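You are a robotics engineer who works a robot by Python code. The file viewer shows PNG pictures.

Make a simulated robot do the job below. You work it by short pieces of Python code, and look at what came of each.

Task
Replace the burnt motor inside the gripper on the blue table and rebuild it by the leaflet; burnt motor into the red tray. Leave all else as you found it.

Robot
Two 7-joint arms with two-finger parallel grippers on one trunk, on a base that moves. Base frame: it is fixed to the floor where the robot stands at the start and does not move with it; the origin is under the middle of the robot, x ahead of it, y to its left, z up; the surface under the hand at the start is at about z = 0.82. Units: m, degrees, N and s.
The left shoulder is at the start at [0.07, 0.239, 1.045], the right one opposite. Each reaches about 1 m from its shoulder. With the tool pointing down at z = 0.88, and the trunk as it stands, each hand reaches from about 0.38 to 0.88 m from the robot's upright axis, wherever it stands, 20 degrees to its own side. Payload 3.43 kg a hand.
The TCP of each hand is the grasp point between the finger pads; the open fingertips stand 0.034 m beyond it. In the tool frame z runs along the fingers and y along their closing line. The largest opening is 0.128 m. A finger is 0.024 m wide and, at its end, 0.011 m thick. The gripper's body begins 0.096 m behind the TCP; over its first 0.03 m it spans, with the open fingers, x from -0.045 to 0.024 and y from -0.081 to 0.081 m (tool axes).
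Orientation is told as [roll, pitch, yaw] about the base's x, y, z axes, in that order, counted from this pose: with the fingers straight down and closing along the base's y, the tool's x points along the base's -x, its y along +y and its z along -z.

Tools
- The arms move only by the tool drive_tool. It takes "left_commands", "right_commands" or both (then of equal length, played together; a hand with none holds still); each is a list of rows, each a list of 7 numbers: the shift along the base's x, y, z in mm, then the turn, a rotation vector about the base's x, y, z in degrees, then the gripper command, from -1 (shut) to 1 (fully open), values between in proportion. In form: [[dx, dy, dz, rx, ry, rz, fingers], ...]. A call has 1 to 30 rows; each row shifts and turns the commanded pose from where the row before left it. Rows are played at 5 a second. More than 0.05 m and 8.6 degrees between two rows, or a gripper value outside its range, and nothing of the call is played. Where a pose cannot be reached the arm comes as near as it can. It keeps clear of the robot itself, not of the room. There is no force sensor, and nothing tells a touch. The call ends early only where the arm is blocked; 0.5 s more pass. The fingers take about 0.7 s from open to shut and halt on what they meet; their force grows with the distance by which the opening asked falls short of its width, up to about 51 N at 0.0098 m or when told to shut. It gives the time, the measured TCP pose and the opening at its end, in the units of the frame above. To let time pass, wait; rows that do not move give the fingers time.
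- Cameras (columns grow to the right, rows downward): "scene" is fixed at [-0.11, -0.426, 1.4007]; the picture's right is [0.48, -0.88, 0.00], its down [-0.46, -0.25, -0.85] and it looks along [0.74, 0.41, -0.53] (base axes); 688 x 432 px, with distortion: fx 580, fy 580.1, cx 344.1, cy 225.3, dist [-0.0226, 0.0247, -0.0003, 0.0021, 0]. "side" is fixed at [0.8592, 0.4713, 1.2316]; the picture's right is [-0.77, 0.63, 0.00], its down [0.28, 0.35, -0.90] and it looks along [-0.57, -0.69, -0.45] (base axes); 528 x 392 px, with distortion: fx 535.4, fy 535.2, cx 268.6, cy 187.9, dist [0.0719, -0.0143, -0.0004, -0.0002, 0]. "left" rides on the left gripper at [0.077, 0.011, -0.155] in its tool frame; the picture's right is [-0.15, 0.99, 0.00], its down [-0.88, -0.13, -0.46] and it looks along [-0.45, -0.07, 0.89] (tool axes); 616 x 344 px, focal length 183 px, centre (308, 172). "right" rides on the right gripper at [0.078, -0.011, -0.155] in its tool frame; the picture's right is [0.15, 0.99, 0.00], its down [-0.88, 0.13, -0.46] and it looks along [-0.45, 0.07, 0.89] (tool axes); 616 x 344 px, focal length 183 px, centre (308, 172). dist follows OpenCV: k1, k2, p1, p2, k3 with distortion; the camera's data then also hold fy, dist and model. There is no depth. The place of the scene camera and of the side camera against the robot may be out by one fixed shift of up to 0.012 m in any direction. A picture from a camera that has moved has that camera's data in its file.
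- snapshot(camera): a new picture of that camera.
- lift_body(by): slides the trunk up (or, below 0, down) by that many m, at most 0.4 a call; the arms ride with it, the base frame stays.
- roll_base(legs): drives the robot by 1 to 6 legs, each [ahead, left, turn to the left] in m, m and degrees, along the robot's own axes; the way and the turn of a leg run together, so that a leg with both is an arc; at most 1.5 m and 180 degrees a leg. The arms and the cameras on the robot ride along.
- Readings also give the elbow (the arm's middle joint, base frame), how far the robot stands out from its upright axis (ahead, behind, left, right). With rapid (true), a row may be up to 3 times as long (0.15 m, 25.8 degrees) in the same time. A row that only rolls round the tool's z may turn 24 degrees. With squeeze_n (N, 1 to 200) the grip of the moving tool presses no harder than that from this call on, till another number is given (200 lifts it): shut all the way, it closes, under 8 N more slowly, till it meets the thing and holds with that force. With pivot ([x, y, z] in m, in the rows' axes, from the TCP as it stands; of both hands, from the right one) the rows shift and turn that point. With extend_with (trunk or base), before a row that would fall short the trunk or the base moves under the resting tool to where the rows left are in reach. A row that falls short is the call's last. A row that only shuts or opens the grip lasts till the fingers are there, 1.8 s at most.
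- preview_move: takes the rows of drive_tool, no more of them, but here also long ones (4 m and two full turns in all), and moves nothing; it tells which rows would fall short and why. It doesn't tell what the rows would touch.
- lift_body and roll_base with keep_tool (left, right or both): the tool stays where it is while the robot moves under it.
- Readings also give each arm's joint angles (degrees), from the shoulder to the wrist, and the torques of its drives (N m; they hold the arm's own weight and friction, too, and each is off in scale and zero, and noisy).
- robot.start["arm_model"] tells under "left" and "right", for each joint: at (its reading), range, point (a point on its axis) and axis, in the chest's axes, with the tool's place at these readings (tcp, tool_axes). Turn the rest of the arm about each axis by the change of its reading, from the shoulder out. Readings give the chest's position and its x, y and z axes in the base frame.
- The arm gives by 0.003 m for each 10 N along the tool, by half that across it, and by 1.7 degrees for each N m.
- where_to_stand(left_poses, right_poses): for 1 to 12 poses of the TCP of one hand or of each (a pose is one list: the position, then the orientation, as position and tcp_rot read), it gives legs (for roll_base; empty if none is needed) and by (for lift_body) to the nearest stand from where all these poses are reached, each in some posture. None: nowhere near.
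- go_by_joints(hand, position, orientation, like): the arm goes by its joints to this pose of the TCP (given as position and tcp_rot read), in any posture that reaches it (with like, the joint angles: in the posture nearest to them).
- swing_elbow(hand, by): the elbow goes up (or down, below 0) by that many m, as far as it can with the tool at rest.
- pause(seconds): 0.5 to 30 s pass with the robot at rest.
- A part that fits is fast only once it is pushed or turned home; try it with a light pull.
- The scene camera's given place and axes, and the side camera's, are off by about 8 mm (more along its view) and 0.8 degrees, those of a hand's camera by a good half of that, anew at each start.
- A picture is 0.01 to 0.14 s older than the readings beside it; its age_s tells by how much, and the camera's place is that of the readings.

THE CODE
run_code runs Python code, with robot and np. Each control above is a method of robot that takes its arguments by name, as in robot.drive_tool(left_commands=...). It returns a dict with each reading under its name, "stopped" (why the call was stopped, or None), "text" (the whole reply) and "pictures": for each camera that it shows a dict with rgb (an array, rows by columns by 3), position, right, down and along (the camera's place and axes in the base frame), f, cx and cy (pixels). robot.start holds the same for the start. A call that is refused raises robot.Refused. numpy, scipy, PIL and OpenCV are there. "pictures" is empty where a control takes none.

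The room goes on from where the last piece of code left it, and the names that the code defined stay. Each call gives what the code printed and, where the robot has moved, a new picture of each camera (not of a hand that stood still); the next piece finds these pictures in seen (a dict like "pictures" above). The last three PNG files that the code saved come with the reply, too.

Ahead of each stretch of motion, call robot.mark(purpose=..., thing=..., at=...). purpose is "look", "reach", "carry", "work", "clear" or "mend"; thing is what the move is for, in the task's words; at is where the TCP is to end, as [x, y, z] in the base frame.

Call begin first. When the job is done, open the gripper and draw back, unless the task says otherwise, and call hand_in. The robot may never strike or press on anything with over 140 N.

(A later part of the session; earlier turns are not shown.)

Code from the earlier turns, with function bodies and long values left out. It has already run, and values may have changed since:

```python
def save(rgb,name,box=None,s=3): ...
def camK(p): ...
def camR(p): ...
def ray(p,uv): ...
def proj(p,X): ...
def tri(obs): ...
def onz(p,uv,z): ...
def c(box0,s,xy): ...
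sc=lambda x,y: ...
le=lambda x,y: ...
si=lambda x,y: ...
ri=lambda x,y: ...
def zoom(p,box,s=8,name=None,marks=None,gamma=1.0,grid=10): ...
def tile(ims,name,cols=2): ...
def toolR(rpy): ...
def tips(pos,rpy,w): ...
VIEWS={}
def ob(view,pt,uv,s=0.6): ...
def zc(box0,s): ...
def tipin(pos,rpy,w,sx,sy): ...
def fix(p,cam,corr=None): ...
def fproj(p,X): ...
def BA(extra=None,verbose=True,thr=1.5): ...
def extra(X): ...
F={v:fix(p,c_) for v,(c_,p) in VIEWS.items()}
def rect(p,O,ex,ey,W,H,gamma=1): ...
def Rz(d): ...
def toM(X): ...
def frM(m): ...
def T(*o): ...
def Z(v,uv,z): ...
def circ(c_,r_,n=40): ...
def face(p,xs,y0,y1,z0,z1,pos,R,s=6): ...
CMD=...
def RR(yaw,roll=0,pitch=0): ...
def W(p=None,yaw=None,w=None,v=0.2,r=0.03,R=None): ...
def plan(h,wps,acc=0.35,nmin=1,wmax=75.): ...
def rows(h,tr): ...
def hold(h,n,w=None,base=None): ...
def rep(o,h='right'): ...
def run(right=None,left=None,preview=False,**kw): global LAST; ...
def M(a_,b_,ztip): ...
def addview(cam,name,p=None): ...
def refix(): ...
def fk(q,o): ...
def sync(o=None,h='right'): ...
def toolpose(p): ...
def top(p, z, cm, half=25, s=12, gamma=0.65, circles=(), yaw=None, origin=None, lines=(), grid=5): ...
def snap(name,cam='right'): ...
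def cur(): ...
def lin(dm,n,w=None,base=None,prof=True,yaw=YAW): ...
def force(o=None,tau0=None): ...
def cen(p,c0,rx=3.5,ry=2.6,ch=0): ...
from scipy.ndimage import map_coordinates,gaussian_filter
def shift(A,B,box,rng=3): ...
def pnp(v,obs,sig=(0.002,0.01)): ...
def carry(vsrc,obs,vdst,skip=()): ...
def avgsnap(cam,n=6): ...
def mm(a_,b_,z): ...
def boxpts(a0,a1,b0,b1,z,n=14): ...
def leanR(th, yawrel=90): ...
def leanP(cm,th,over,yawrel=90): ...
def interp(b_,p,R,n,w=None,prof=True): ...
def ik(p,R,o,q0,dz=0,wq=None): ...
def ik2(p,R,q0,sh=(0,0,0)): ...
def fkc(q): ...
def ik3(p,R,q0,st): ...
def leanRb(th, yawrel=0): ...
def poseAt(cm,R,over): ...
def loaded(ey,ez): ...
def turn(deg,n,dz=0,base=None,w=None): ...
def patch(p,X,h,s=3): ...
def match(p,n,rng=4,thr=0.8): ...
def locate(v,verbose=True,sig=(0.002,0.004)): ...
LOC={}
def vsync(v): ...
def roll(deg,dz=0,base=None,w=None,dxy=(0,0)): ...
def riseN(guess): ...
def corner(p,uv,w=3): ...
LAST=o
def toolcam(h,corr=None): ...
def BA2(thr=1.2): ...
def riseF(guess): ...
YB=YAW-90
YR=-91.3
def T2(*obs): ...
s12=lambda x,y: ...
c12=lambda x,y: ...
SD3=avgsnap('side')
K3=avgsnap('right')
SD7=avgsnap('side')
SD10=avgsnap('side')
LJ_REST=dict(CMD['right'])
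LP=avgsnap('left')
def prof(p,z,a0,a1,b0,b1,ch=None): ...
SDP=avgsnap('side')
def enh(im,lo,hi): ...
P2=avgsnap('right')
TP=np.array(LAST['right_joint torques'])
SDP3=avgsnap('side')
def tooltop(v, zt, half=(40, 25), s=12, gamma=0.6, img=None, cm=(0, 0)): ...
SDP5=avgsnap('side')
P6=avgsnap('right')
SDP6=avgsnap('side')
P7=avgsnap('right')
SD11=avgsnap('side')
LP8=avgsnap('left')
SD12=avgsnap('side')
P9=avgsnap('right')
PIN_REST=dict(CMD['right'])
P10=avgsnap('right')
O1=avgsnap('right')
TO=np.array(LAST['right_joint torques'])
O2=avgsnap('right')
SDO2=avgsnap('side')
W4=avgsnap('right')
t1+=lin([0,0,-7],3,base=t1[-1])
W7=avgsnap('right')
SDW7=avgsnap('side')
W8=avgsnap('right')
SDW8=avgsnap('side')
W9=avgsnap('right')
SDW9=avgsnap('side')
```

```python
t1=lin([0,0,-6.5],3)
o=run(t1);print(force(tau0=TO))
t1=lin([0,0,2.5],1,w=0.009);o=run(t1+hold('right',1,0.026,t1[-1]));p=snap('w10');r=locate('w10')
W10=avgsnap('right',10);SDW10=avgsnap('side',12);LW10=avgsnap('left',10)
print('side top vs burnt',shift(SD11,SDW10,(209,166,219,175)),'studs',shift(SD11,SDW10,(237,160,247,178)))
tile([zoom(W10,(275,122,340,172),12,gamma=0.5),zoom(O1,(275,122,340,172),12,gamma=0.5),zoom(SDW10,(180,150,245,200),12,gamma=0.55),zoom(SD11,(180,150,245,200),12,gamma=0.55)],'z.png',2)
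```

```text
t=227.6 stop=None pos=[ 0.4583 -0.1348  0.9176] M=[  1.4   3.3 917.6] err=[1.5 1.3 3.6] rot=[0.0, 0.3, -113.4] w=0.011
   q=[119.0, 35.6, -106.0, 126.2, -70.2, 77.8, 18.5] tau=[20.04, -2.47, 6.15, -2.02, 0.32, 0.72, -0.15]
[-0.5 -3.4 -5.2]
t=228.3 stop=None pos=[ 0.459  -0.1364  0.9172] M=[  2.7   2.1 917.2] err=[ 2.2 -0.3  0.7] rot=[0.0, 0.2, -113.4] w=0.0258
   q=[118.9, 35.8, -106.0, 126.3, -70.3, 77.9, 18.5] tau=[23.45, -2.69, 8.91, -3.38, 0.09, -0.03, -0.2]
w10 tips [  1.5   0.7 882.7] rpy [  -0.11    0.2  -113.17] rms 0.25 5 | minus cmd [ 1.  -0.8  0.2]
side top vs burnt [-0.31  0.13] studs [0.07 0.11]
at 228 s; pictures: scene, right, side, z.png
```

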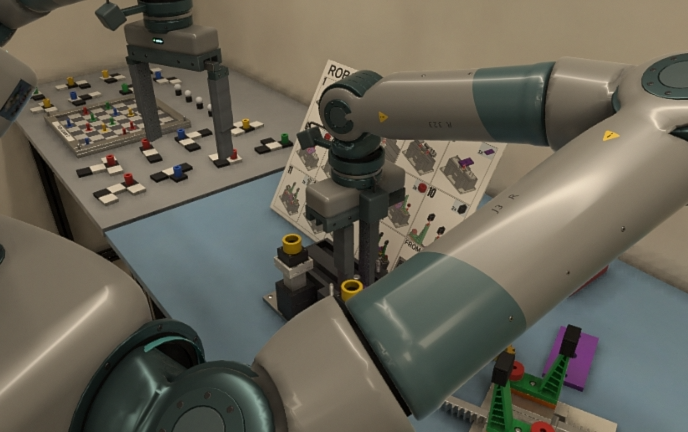

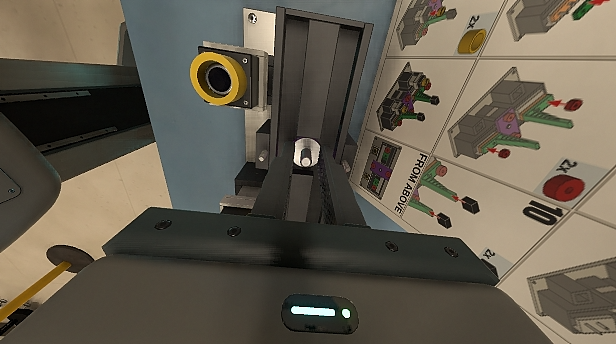

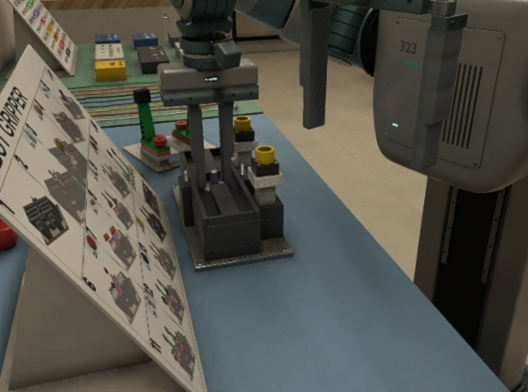

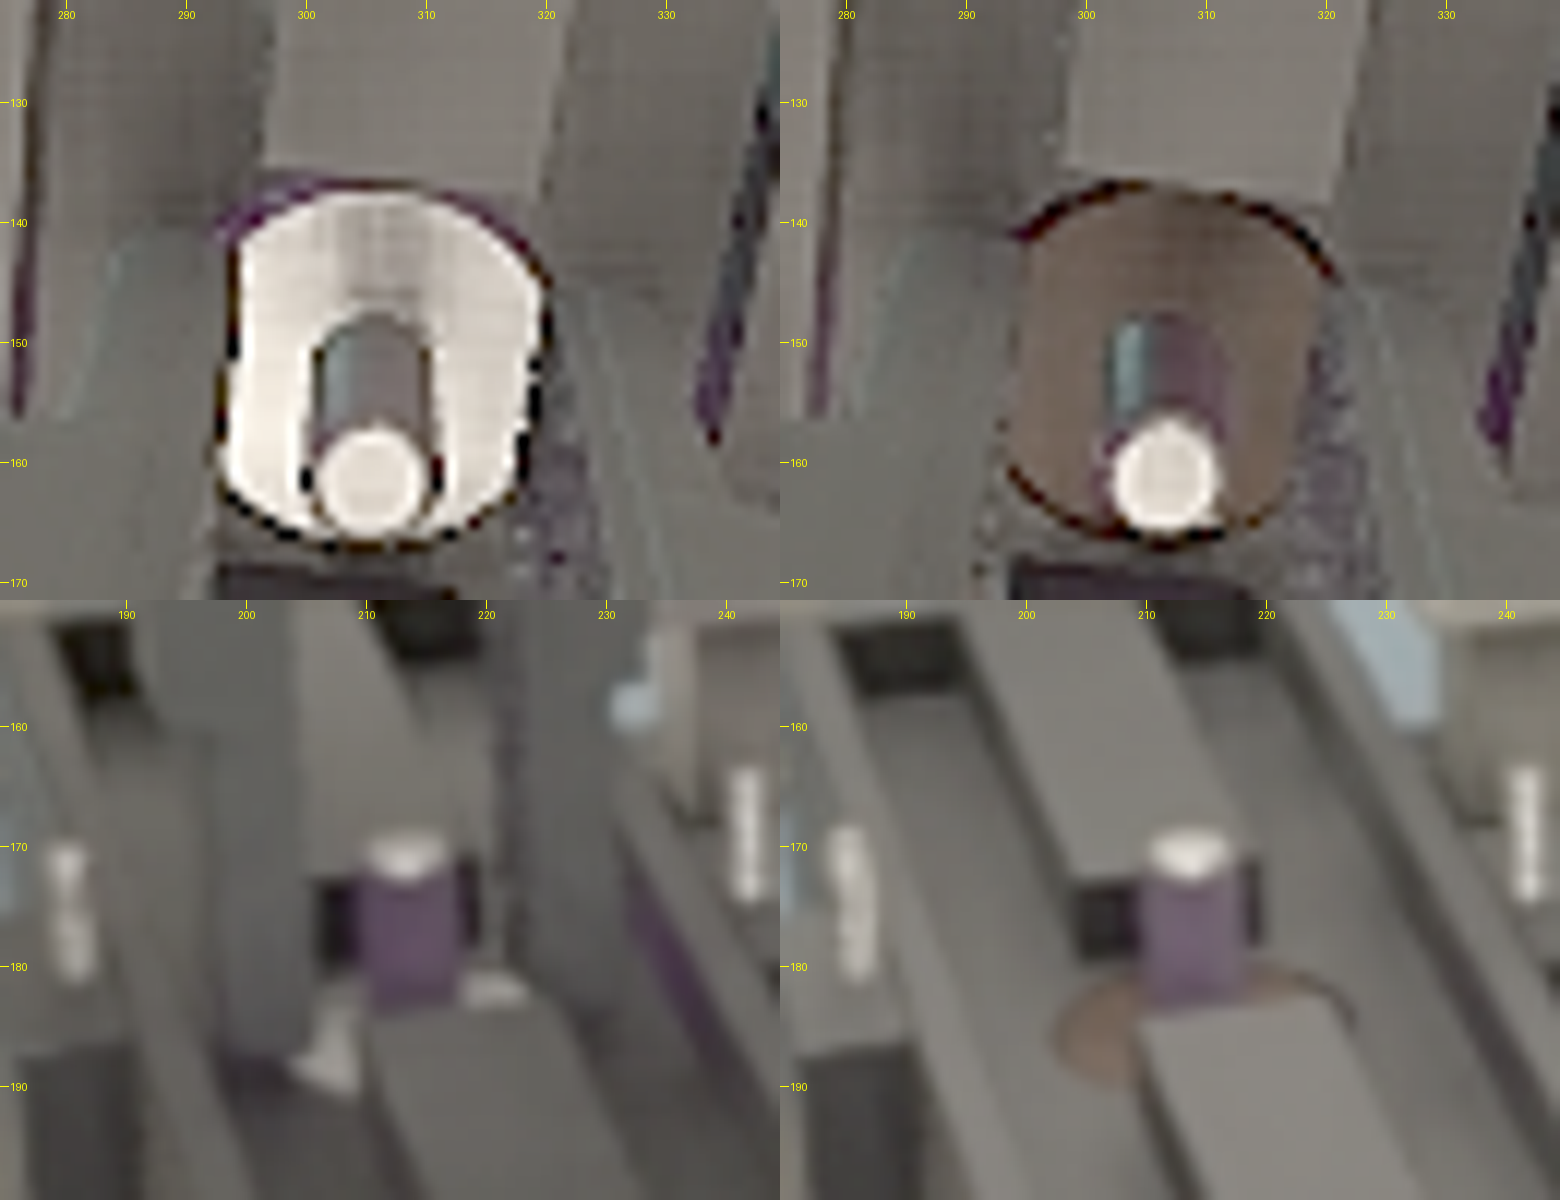

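```python
box=(209,166,219,174)
for n,B in [('SD3',SD3),('SD7',SD7),('SDP',SDP),('SDP3',SDP3),('SDP5',SDP5),('SDP6',SDP6),('SD11',SD11),('SD12',SD12),('SDO2',SDO2),('new',SDW10)]:
    print(n,shift(SD10,B,box),shift(SD10,B,(237,160,247,178)))
print(shift(LP,LP8,(149,140,158,149)),shift(LP,LP8,(144,118,160,127)))
```

```text
SD3 [2.82 0.02] [0.   0.03]
SD7 [0. 0.] [-0. -0.]
SDP [-0.14  0.15] [0.11 0.07]
SDP3 [-0.09  0.08] [0.14 0.08]
SDP5 [-0.07  0.09] [0.14 0.06]
SDP6 [-0.46  0.22] [0.13 0.08]
SD11 [-0.42 -0.1 ] [0.02 0.01]
SD12 [-0.42 -0.1 ] [0.02 0.02]
SDO2 [-0.6 -0. ] [0.02 0.08]
new [-0.72  0.01] [0.09 0.12]
[-0.21  0.36] [ 0.05 -0.02]
at 228 s; pictures: none, as the robot has not moved
```

```python
robot.mark(purpose='clear',thing='new motor in its seat',at=M(0.7,1,935).tolist())
c0=cur();PRp=PIN_REST['p'].copy();print(PRp)
tr=plan('right',[W(M(c0[0],c0[1],935),YB,v=0.15,r=0.022),W(M(55,-100,935),YB,v=0.22,r=0.03),W([PRp[0],PRp[1],0.93],YB,v=0.2,r=0.035),W(PRp+[0,0,0.0005],YB,v=0.1)])
for i,t in enumerate(tr): t['w']=0.026 if i<4 else 0.046
robot.mark(purpose='reach',thing='pinion',at=PRp.tolist())
o=run(tr);p=snap('q1');print(toolpose(VIEWS['q1'][1])[0],toolpose(VIEWS['p10'][1])[0])
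Q1=avgsnap('right');print('pinion vs released',shift(P10,Q1,(294,144,318,168)),'vs gripped',shift(P9,Q1,(294,144,318,168)),'plate',shift(P10,Q1,(225,70,255,100)))
tile([zoom(Q1,(265,125,355,190),9,gamma=0.7),zoom(P10,(265,125,355,190),9,gamma=0.7)],'z.png',2)
```

```text
[ 0.49  -0.345  0.857]
t=231.8 stop=None pos=[ 0.492  -0.3445  0.858 ] M=[ 115.3 -175.9  858. ] err=[2.  0.5 0.5] rot=[-0.1, 0.2, -113.4] w=0.0459
   q=[114.6, 63.0, -112.6, 122.5, -81.1, 83.6, -9.8] tau=[19.93, -6.78, 9.85, -1.34, 0.12, -0.05, -0.19]
[ 0.4902 -0.3454  0.8594] [ 0.4914 -0.3454  0.8585]
pinion vs released [-0.29 -0.01] vs gripped [-0.16 -0.22] plate [-0.59 -0.04]
at 232 s; pictures: scene, right, side, z.png
```

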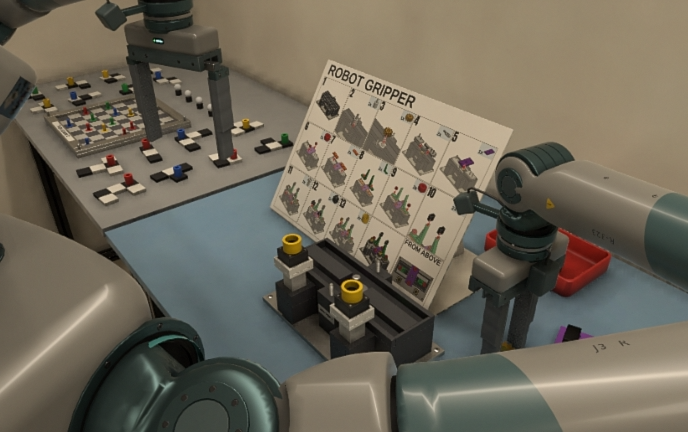

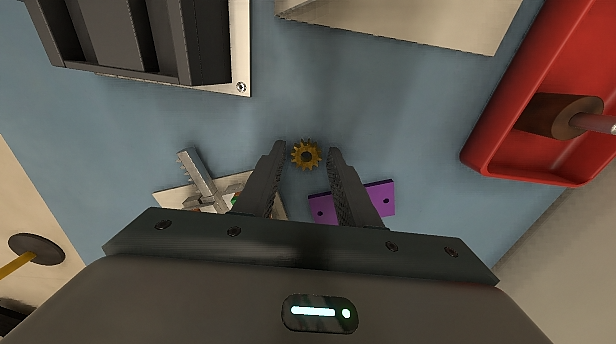

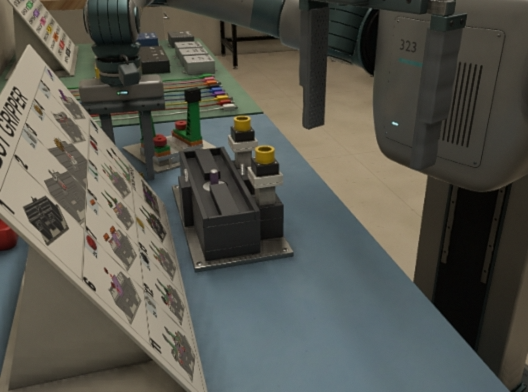

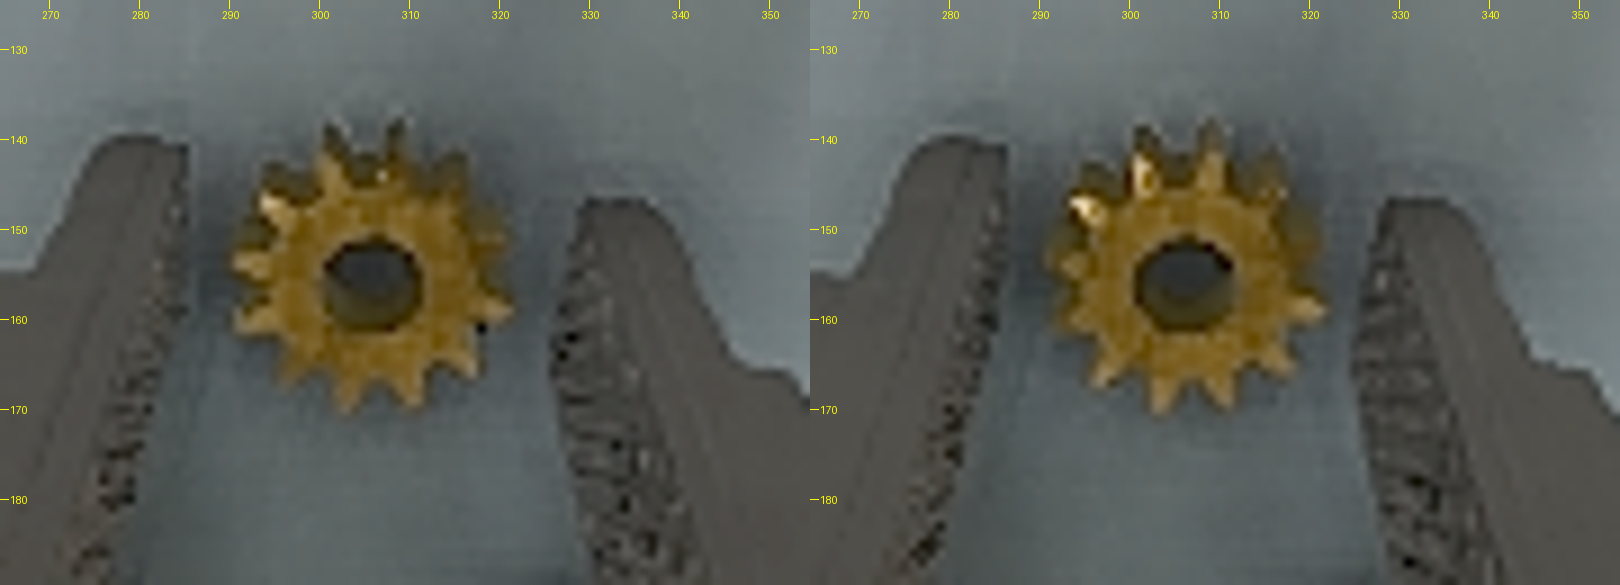

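```python
o=run(hold('right',1,0.0));p=snap('q2');Q2=avgsnap('right');print('vs first grip',shift(P9,Q2,(294,144,318,168)))
robot.mark(purpose='carry',thing='pinion: onto the new motor\'s shaft',at=M(1.2,0.9,884).tolist())
p0=CMD['right']['p']
tr=plan('right',[W([p0[0],p0[1],0.945],YB,v=0.2,r=0.04),W(M(55,-100,938),YB,v=0.22,r=0.03),W(M(1.2,0.9,938),YB,v=0.18,r=0.02),W(M(1.2,0.9,908),YB,v=0.05)])
o=run(tr);p=snap('q3');r=locate('q3');TQ=np.array(LAST['right_joint torques'])
Q3=avgsnap('right');SDQ3=avgsnap('side');LQ3=avgsnap('left');print('in hand',shift(Q2,Q3,(294,144,318,168)))
tile([zoom(Q3,(275,128,340,178),12,gamma=0.6),zoom(P7,(275,128,340,178),12,gamma=0.6),zoom(SDQ3,(180,145,245,195),12,gamma=0.55),zoom(LQ3,(125,115,190,165),12,gamma=0.55)],'z.png',2)
```

```text
t=232.4 stop=None pos=[ 0.4912 -0.3444  0.8599] M=[ 114.5 -176.2  859.9] err=[1.2 0.6 2.4] rot=[-0.1, 0.3, -113.4] w=0.0327
   q=[114.6, 62.8, -112.5, 122.4, -81.0, 83.6, -9.7] tau=[18.78, -6.73, 9.57, -1.87, 0.04, -0.14, -0.2]
vs first grip [0.   0.37]
t=236.1 stop=None pos=[ 0.4582 -0.1357  0.9434] M=[  1.7   2.5 943.4] err=[1.  1.2 1.4] rot=[-0.1, 0.3, -113.4] w=0.0327
   q=[121.1, 35.9, -104.7, 124.8, -67.0, 79.6, 17.0] tau=[22.36, -1.94, 8.42, -3.27, -0.08, -0.12, -0.22]
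q3 tips [  2.1   1.5 910.1] rpy [  -0.09    0.27 -113.2 ] rms 0.32 8 | minus cmd [0.9 0.6 2.1]
in hand [0.  0.2]
at 236 s; pictures: scene, right, side, z.png
```

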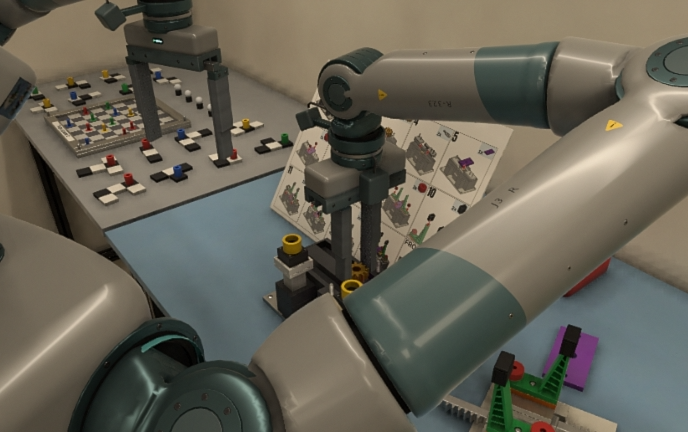

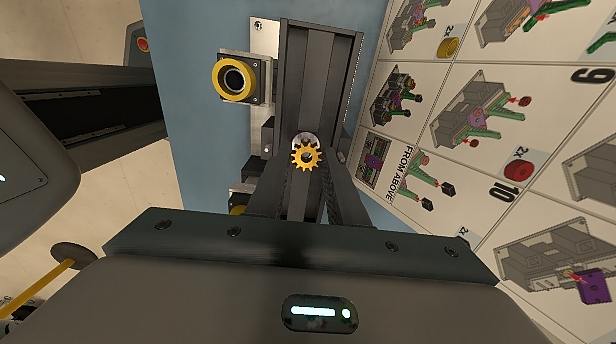

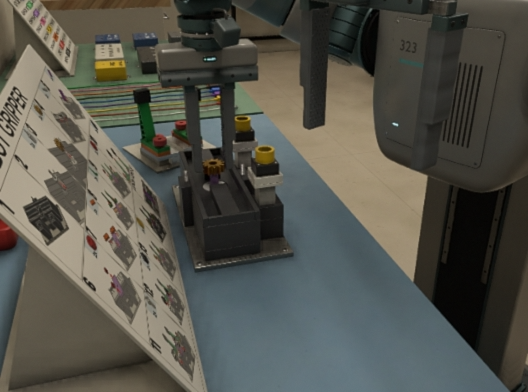

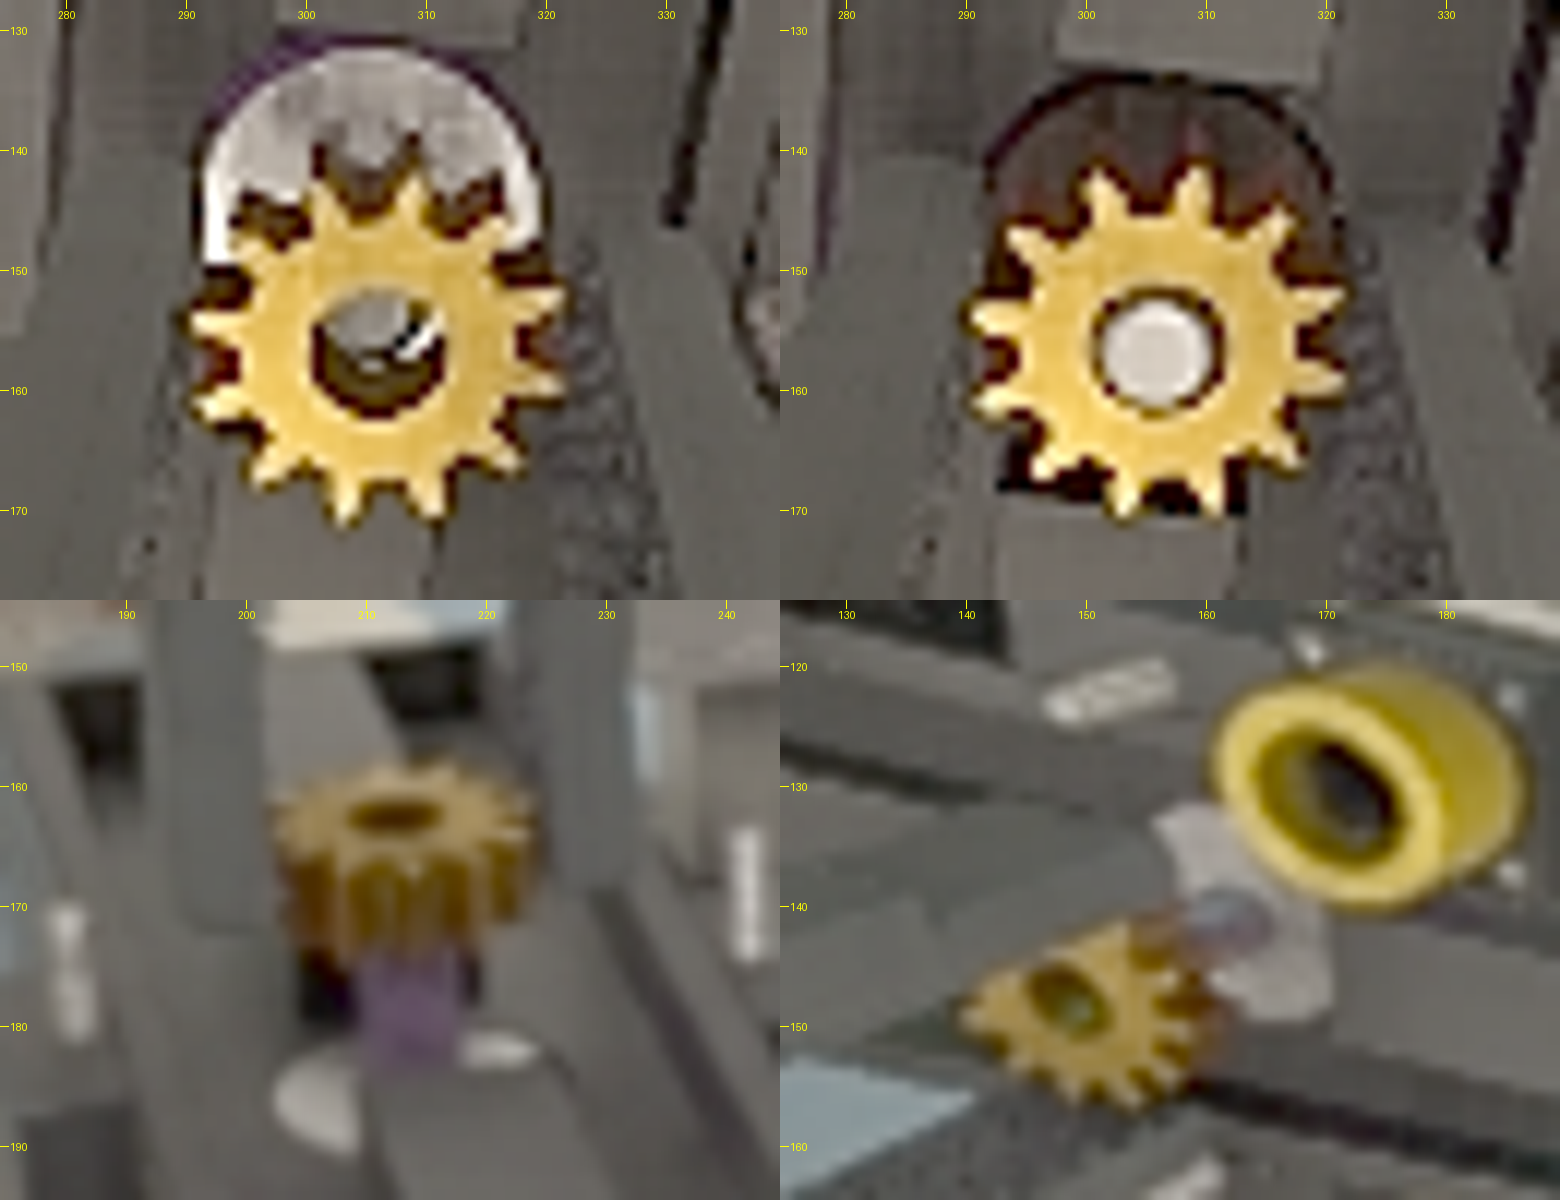

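```python
t1=lin([-0.9,-0.3,-1.0],1);t1+=lin([0,0,-7],3,base=t1[-1])
o=run(t1);p=snap('q4');r=locate('q4');f=force(tau0=TQ);print(cur(),f)
Q4=avgsnap('right');SDQ4=avgsnap('side');print('in hand',shift(Q3,Q4,(292,158,320,171)))
tile([zoom(Q4,(275,128,340,178),12,gamma=0.6),zoom(SDQ4,(180,145,245,195),12,gamma=0.55)],'z.png',2)
```

```text
t=237.3 stop=None pos=[ 0.4582 -0.137   0.9338] M=[  2.2   1.3 933.8] err=[ 2.  -0.1 -0.2] rot=[-0.1, 0.3, -113.4] w=0.0327
   q=[120.3, 35.9, -105.2, 125.5, -68.2, 78.9, 17.6] tau=[22.66, -2.28, 8.61, -3.2, -0.07, -0.13, -0.18]
q4 tips [  1.3   0.9 900.5] rpy [  -0.11    0.25 -113.15] rms 0.27 8 | minus cmd [1.  0.3 0.5]
[  0.3   0.6 900. ] [-0.2  0.1  0.6]
in hand [-0.01  0.19]
at 237 s; pictures: scene, right, side, z.png
```

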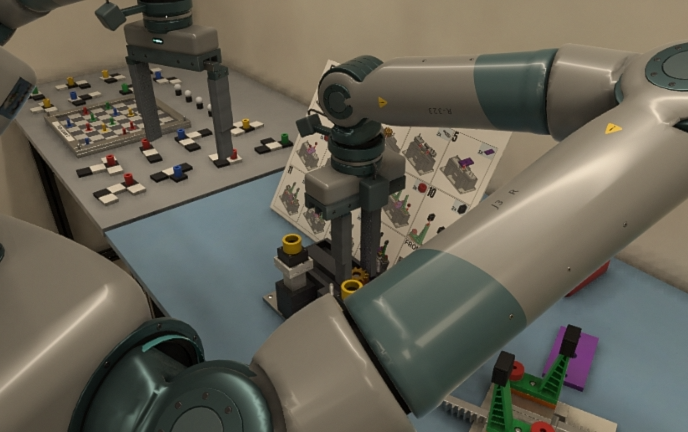

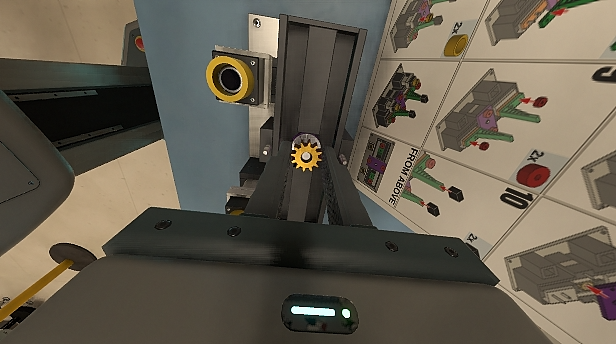

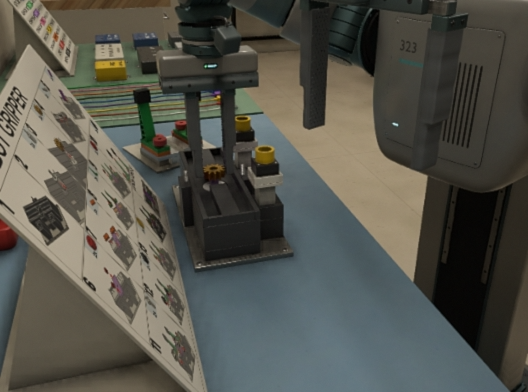

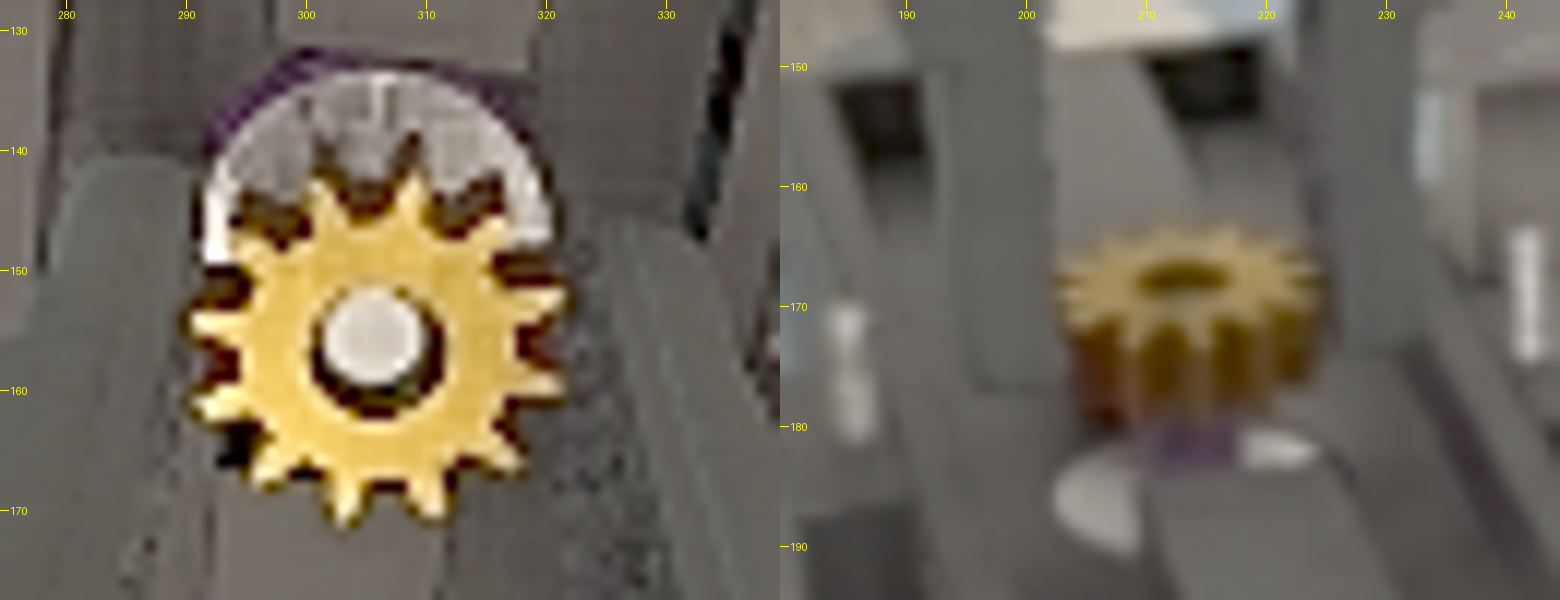

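```python
def phase(p,z,c_):
    I=np.asarray(p['rgb']).astype(float);Y=np.clip(I[...,0]-I[...,2],0,None)*(I[...,0]>110)
    Y=np.clip(I[...,0]-I[...,2]-30,0,None)
    def at(c_):
        t=np.radians(np.arange(0,360,1.0));s=0
        for r_ in (14.0,14.75,15.5,16.25):
            uv=fproj(p,mm(c_[0]+r_*np.cos(t),c_[1]+r_*np.sin(t),0*t+z));v=map_coordinates(Y,[uv[:,1],uv[:,0]],order=1)
            s=s+(v*np.exp(12j*t)).mean()
        return s
    best=max(((abs(at((c_[0]+i,c_[1]+j))),c_[0]+i,c_[1]+j) for i in np.arange(-1.5,1.6,0.25) for j in np.arange(-1.5,1.6,0.25)))
    return round(np.degrees(np.angle(at(best[1:])))/12,2),np.round(best,2)
def withimg(v,img):
    q=dict(LOC[v][0]);q['rgb']=img['rgb'];return q
print('j1',phase(LOC['j1'][0],891.5,(0.7,0.7)),'j2',phase(LOC['j2'][0],891.5,(0.7,0.7)),'j3',phase(LOC['j3'][0],891.5,(0.7,0.7)))
print('p2',phase(withimg('p2',P2),891.5,(0.7,0.9)),'p6',phase(withimg('p6',P6),891.5,(0.7,0.9)))
print('q4',phase(withimg('q4',Q4),907.8,(1.3,0.5)))
```

```text
j1 (np.float64(-0.15), array([79.89,  0.45,  0.7 ])) j2 (np.float64(0.01), array([80.91,  0.2 ,  0.7 ])) j3 (np.float64(0.09), array([79.12, -0.05,  0.95]))
p2 (np.float64(-2.76), array([75.89,  0.7 ,  1.15])) p6 (np.float64(-3.63), array([68.19,  0.7 ,  1.15]))
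q4 (np.float64(-3.45), array([70.21,  1.55,  0.5 ]))
at 237 s; pictures: none, as the robot has not moved
```

```python
robot.mark(purpose='work',thing='pinion: press home on the shaft',at=M(0.7,1.0,884).tolist())
b_=CMD['right'];t1=interp(b_,M(0.0,0.8,884),RR(YB+3.3),5);t1+=lin([0,0,-8],3,base=t1[-1])
o=run(t1);p=snap('q5');r=locate('q5');print(cur(),force(tau0=TP))
Q5=avgsnap('right');SDQ5=avgsnap('side');print('in hand',shift(Q4,Q5,(292,164,320,172)),'side vs first',shift(SDP6,SDQ5,(204,174,225,183)))
print('phase',phase(withimg('q5',Q5),891.5,(0.7,0.7)))
tile([zoom(Q5,(275,128,340,178),12,gamma=0.6),zoom(P6,(275,128,340,178),12,gamma=0.6),zoom(SDQ5,(180,150,245,200),12,gamma=0.55),zoom(SDP6,(180,150,245,200),12,gamma=0.55)],'z.png',2)
```

```text
t=239.2 stop=None pos=[ 0.4573 -0.138   0.9182] M=[  1.7  -0.  918.2] err=[ 1.3 -1.4  8.2] rot=[0.0, 0.0, -110.1] w=0.0327
   q=[118.3, 35.8, -105.5, 126.2, -70.5, 78.3, 15.3] tau=[15.59, -4.34, 4.35, -1.49, 0.07, -0.65, -0.19]
q5 tips [  1.    0.7 884.3] rpy [   0.17    0.14 -109.88] rms 0.45 5 | minus cmd [ 1.  -0.1  8.3]
[ -0.    0.8 876. ] [ -1.2   2.1 -16.8]
in hand [-0.   0.2] side vs first [-0.41 -0.21]
phase (np.float64(-0.19), array([67.44,  1.2 ,  0.2 ]))
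at 239 s; pictures: scene, right, side, z.png
```

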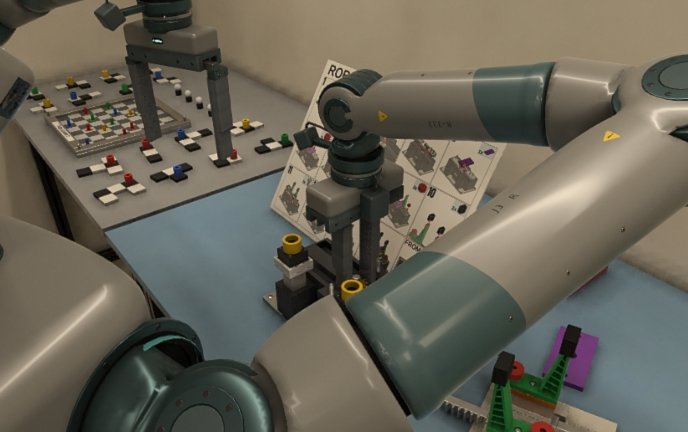

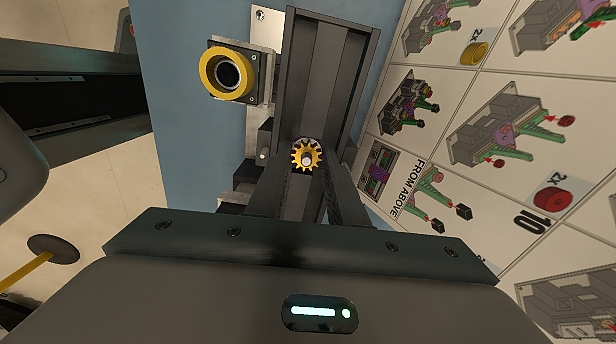

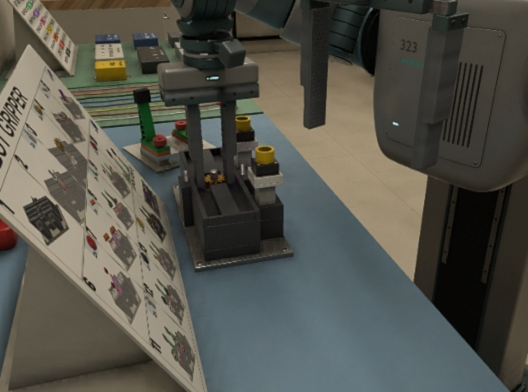

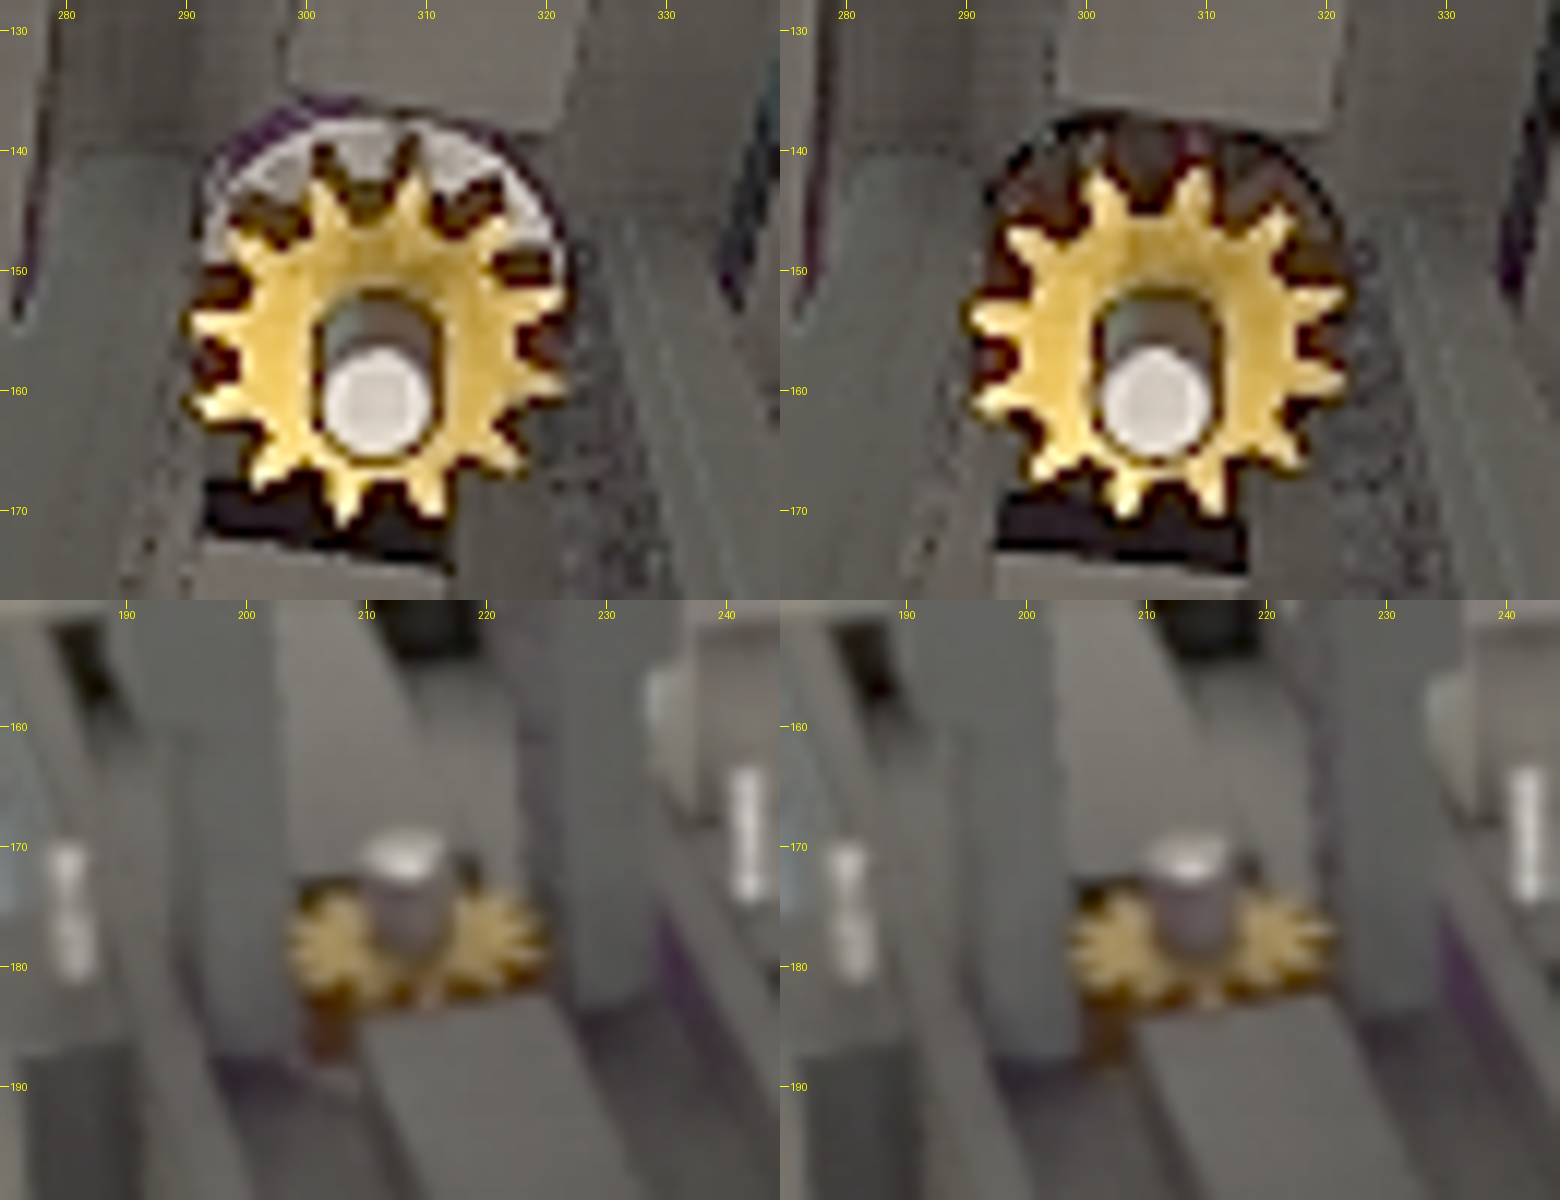

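```python
robot.mark(purpose='clear',thing='pinion on the shaft',at=M(0.7,1.0,935).tolist())
t1=lin([-0.2,0.3,6.5],2)
o=run(t1+hold('right',1,0.0353,t1[-1]));p=snap('q6');r=locate('q6');print(cur(),force(tau0=TP))
Q6=avgsnap('right');print('phase',phase(withimg('q6',Q6),891.5,(0.7,0.7)))
zoom(Q6,(265,128,350,178),12,'z.png',gamma=0.5)
```

```text
t=240.2 stop=None pos=[ 0.4558 -0.1363  0.9155] M=[ -0.3   1.  915.5] err=[-0.2 -0.1 -1. ] rot=[0.0, -0.1, -110.1] w=0.0359
   q=[118.3, 35.9, -105.5, 126.7, -70.7, 78.2, 15.8] tau=[23.57, -2.91, 8.79, -2.29, 0.42, -0.23, -0.2]
q6 tips [ -0.4   0.3 881.8] rpy [   0.13    0.12 -109.76] rms 0.39 5 | minus cmd [-0.2 -0.8 -0.7]
[ -0.2   1.1 882.5] [-2.2 -0.4  2.4]
phase (np.float64(-0.6), array([71.86,  0.7 ,  0.45]))
at 240 s; pictures: scene, right, side, z.png
```

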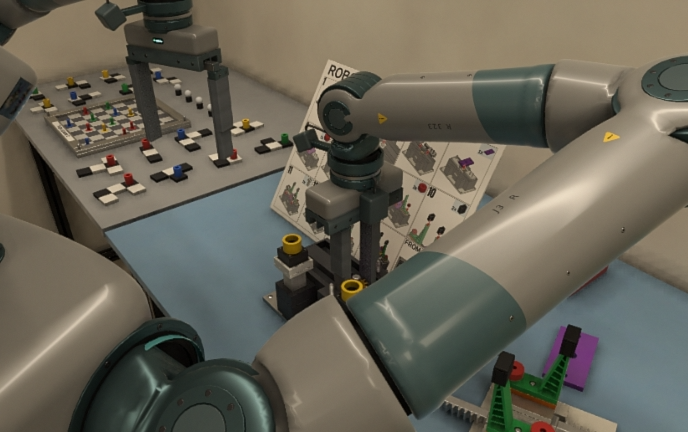

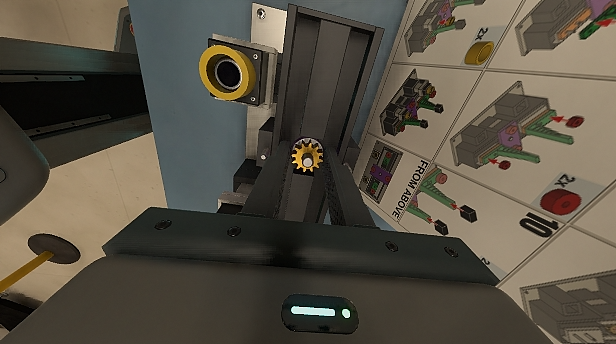

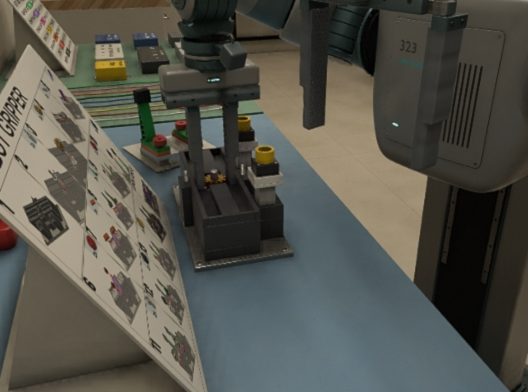

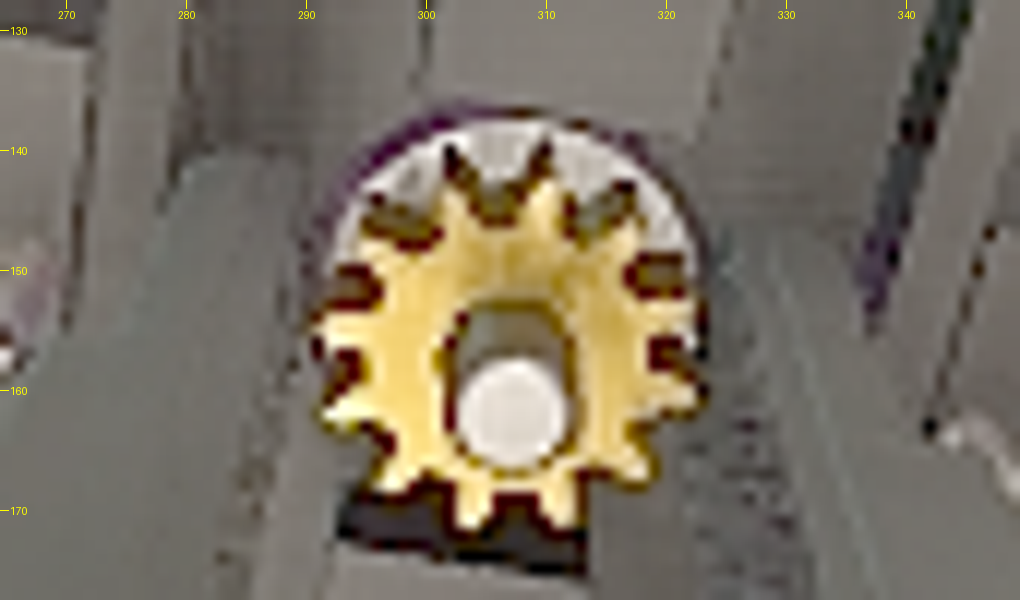

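```python
c0=cur();PLr=LJ_REST['p'].copy();print(PLr)
tr=plan('right',[W(M(c0[0]+0.6,c0[1],897),YB+2,v=0.04,r=0),W(M(c0[0]+0.6,c0[1],937),YB,v=0.15,r=0.02),W(M(25,-100,937),YB+3,v=0.22,r=0.03),W([PLr[0],PLr[1]+0.002,0.965],YR,v=0.2,r=0.035),W(PLr+[0,0,0.004],YR,v=0.1)])
for i,t in enumerate(tr): t['w']=0.0353 if (toM(t['p'])[1]>-0.12) else 0.044
for t in tr: print(t['p'].round(3),(toM(t['p'])*1000-[0,0,34]).round(1),round(t['w'],4))
robot.mark(purpose='reach',thing='left jaw (rack with finger)',at=PLr.tolist())
o=run(tr);p=snap('k7');print(toolpose(VIEWS['k7'][1])[0],toolpose(VIEWS['k6'][1])[0])
K7=avgsnap('right');SD14=avgsnap('side');LP14=avgsnap('left')
print('jaw vs seated grip',shift(K3,K7,(299,116,325,158)),'vs release',shift(F['k6'],K7,(299,116,325,158)))
print('pinion side',shift(SD10,SD14,(203,173,226,184)))
tile([zoom(K7,(260,95,360,185),8,gamma=0.6),zoom(K3,(260,95,360,185),8,gamma=0.6),zoom(SD14,(180,150,245,200),12,gamma=0.55),zoom(SD10,(180,150,245,200),12,gamma=0.55)],'z.png',2)
```

```text
[ 0.419  -0.4047  0.88  ]
[ 0.456 -0.136  0.922] [  0.    1.1 888.1] 0.0353
[ 0.456 -0.136  0.93 ] [  0.4   1.1 896. ] 0.0353
[ 0.457 -0.136  0.943] [  0.4   1.1 909. ] 0.0353
[ 0.456 -0.14   0.965] [  1.4  -2.8 931. ] 0.0353
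[ 0.451 -0.17   0.971] [  8.3 -31.5 937. ] 0.0353
[ 0.444 -0.212  0.971] [ 18.6 -73.6 937. ] 0.0353
[ 0.437 -0.253  0.97 ] [  29.1 -113.6  936.4] 0.0353
[ 0.433 -0.292  0.969] [  40.1 -151.5  935. ] 0.044
[ 0.428 -0.331  0.968] [  51.1 -189.3  933.6] 0.044
[ 0.423 -0.37   0.966] [  62.1 -226.7  932.2] 0.044
[ 0.42  -0.392  0.958] [  68.4 -248.2  924.3] 0.044
[ 0.419 -0.401  0.946] [  70.8 -256.3  912.2] 0.044
[ 0.419 -0.404  0.929] [  71.6 -259.1  894.9] 0.044
[ 0.419 -0.404  0.909] [  71.8 -259.5  875.2] 0.044
[ 0.419 -0.405  0.891] [  72.  -260.   856.8] 0.044
[ 0.419 -0.405  0.884] [  72.1 -260.1  850. ] 0.044
t=243.9 stop=None pos=[ 0.42   -0.4046  0.8867] M=[  72.9 -259.6  886.7] err=[1.  0.1 2.7] rot=[-0.1, 0.2, -91.2] w=0.0436
   q=[117.5, 77.0, -107.0, 129.8, -79.0, 93.5, -36.6] tau=[13.56, -7.65, 8.87, -1.72, -0.06, -0.13, -0.27]
[ 0.4195 -0.4064  0.8861] [ 0.419  -0.4047  0.8823]
jaw vs seated grip [-1.76 -3.26] vs release [-0.75 -3.37]
pinion side [-0.31 -0.32]
at 244 s; pictures: scene, right, side, z.png
```

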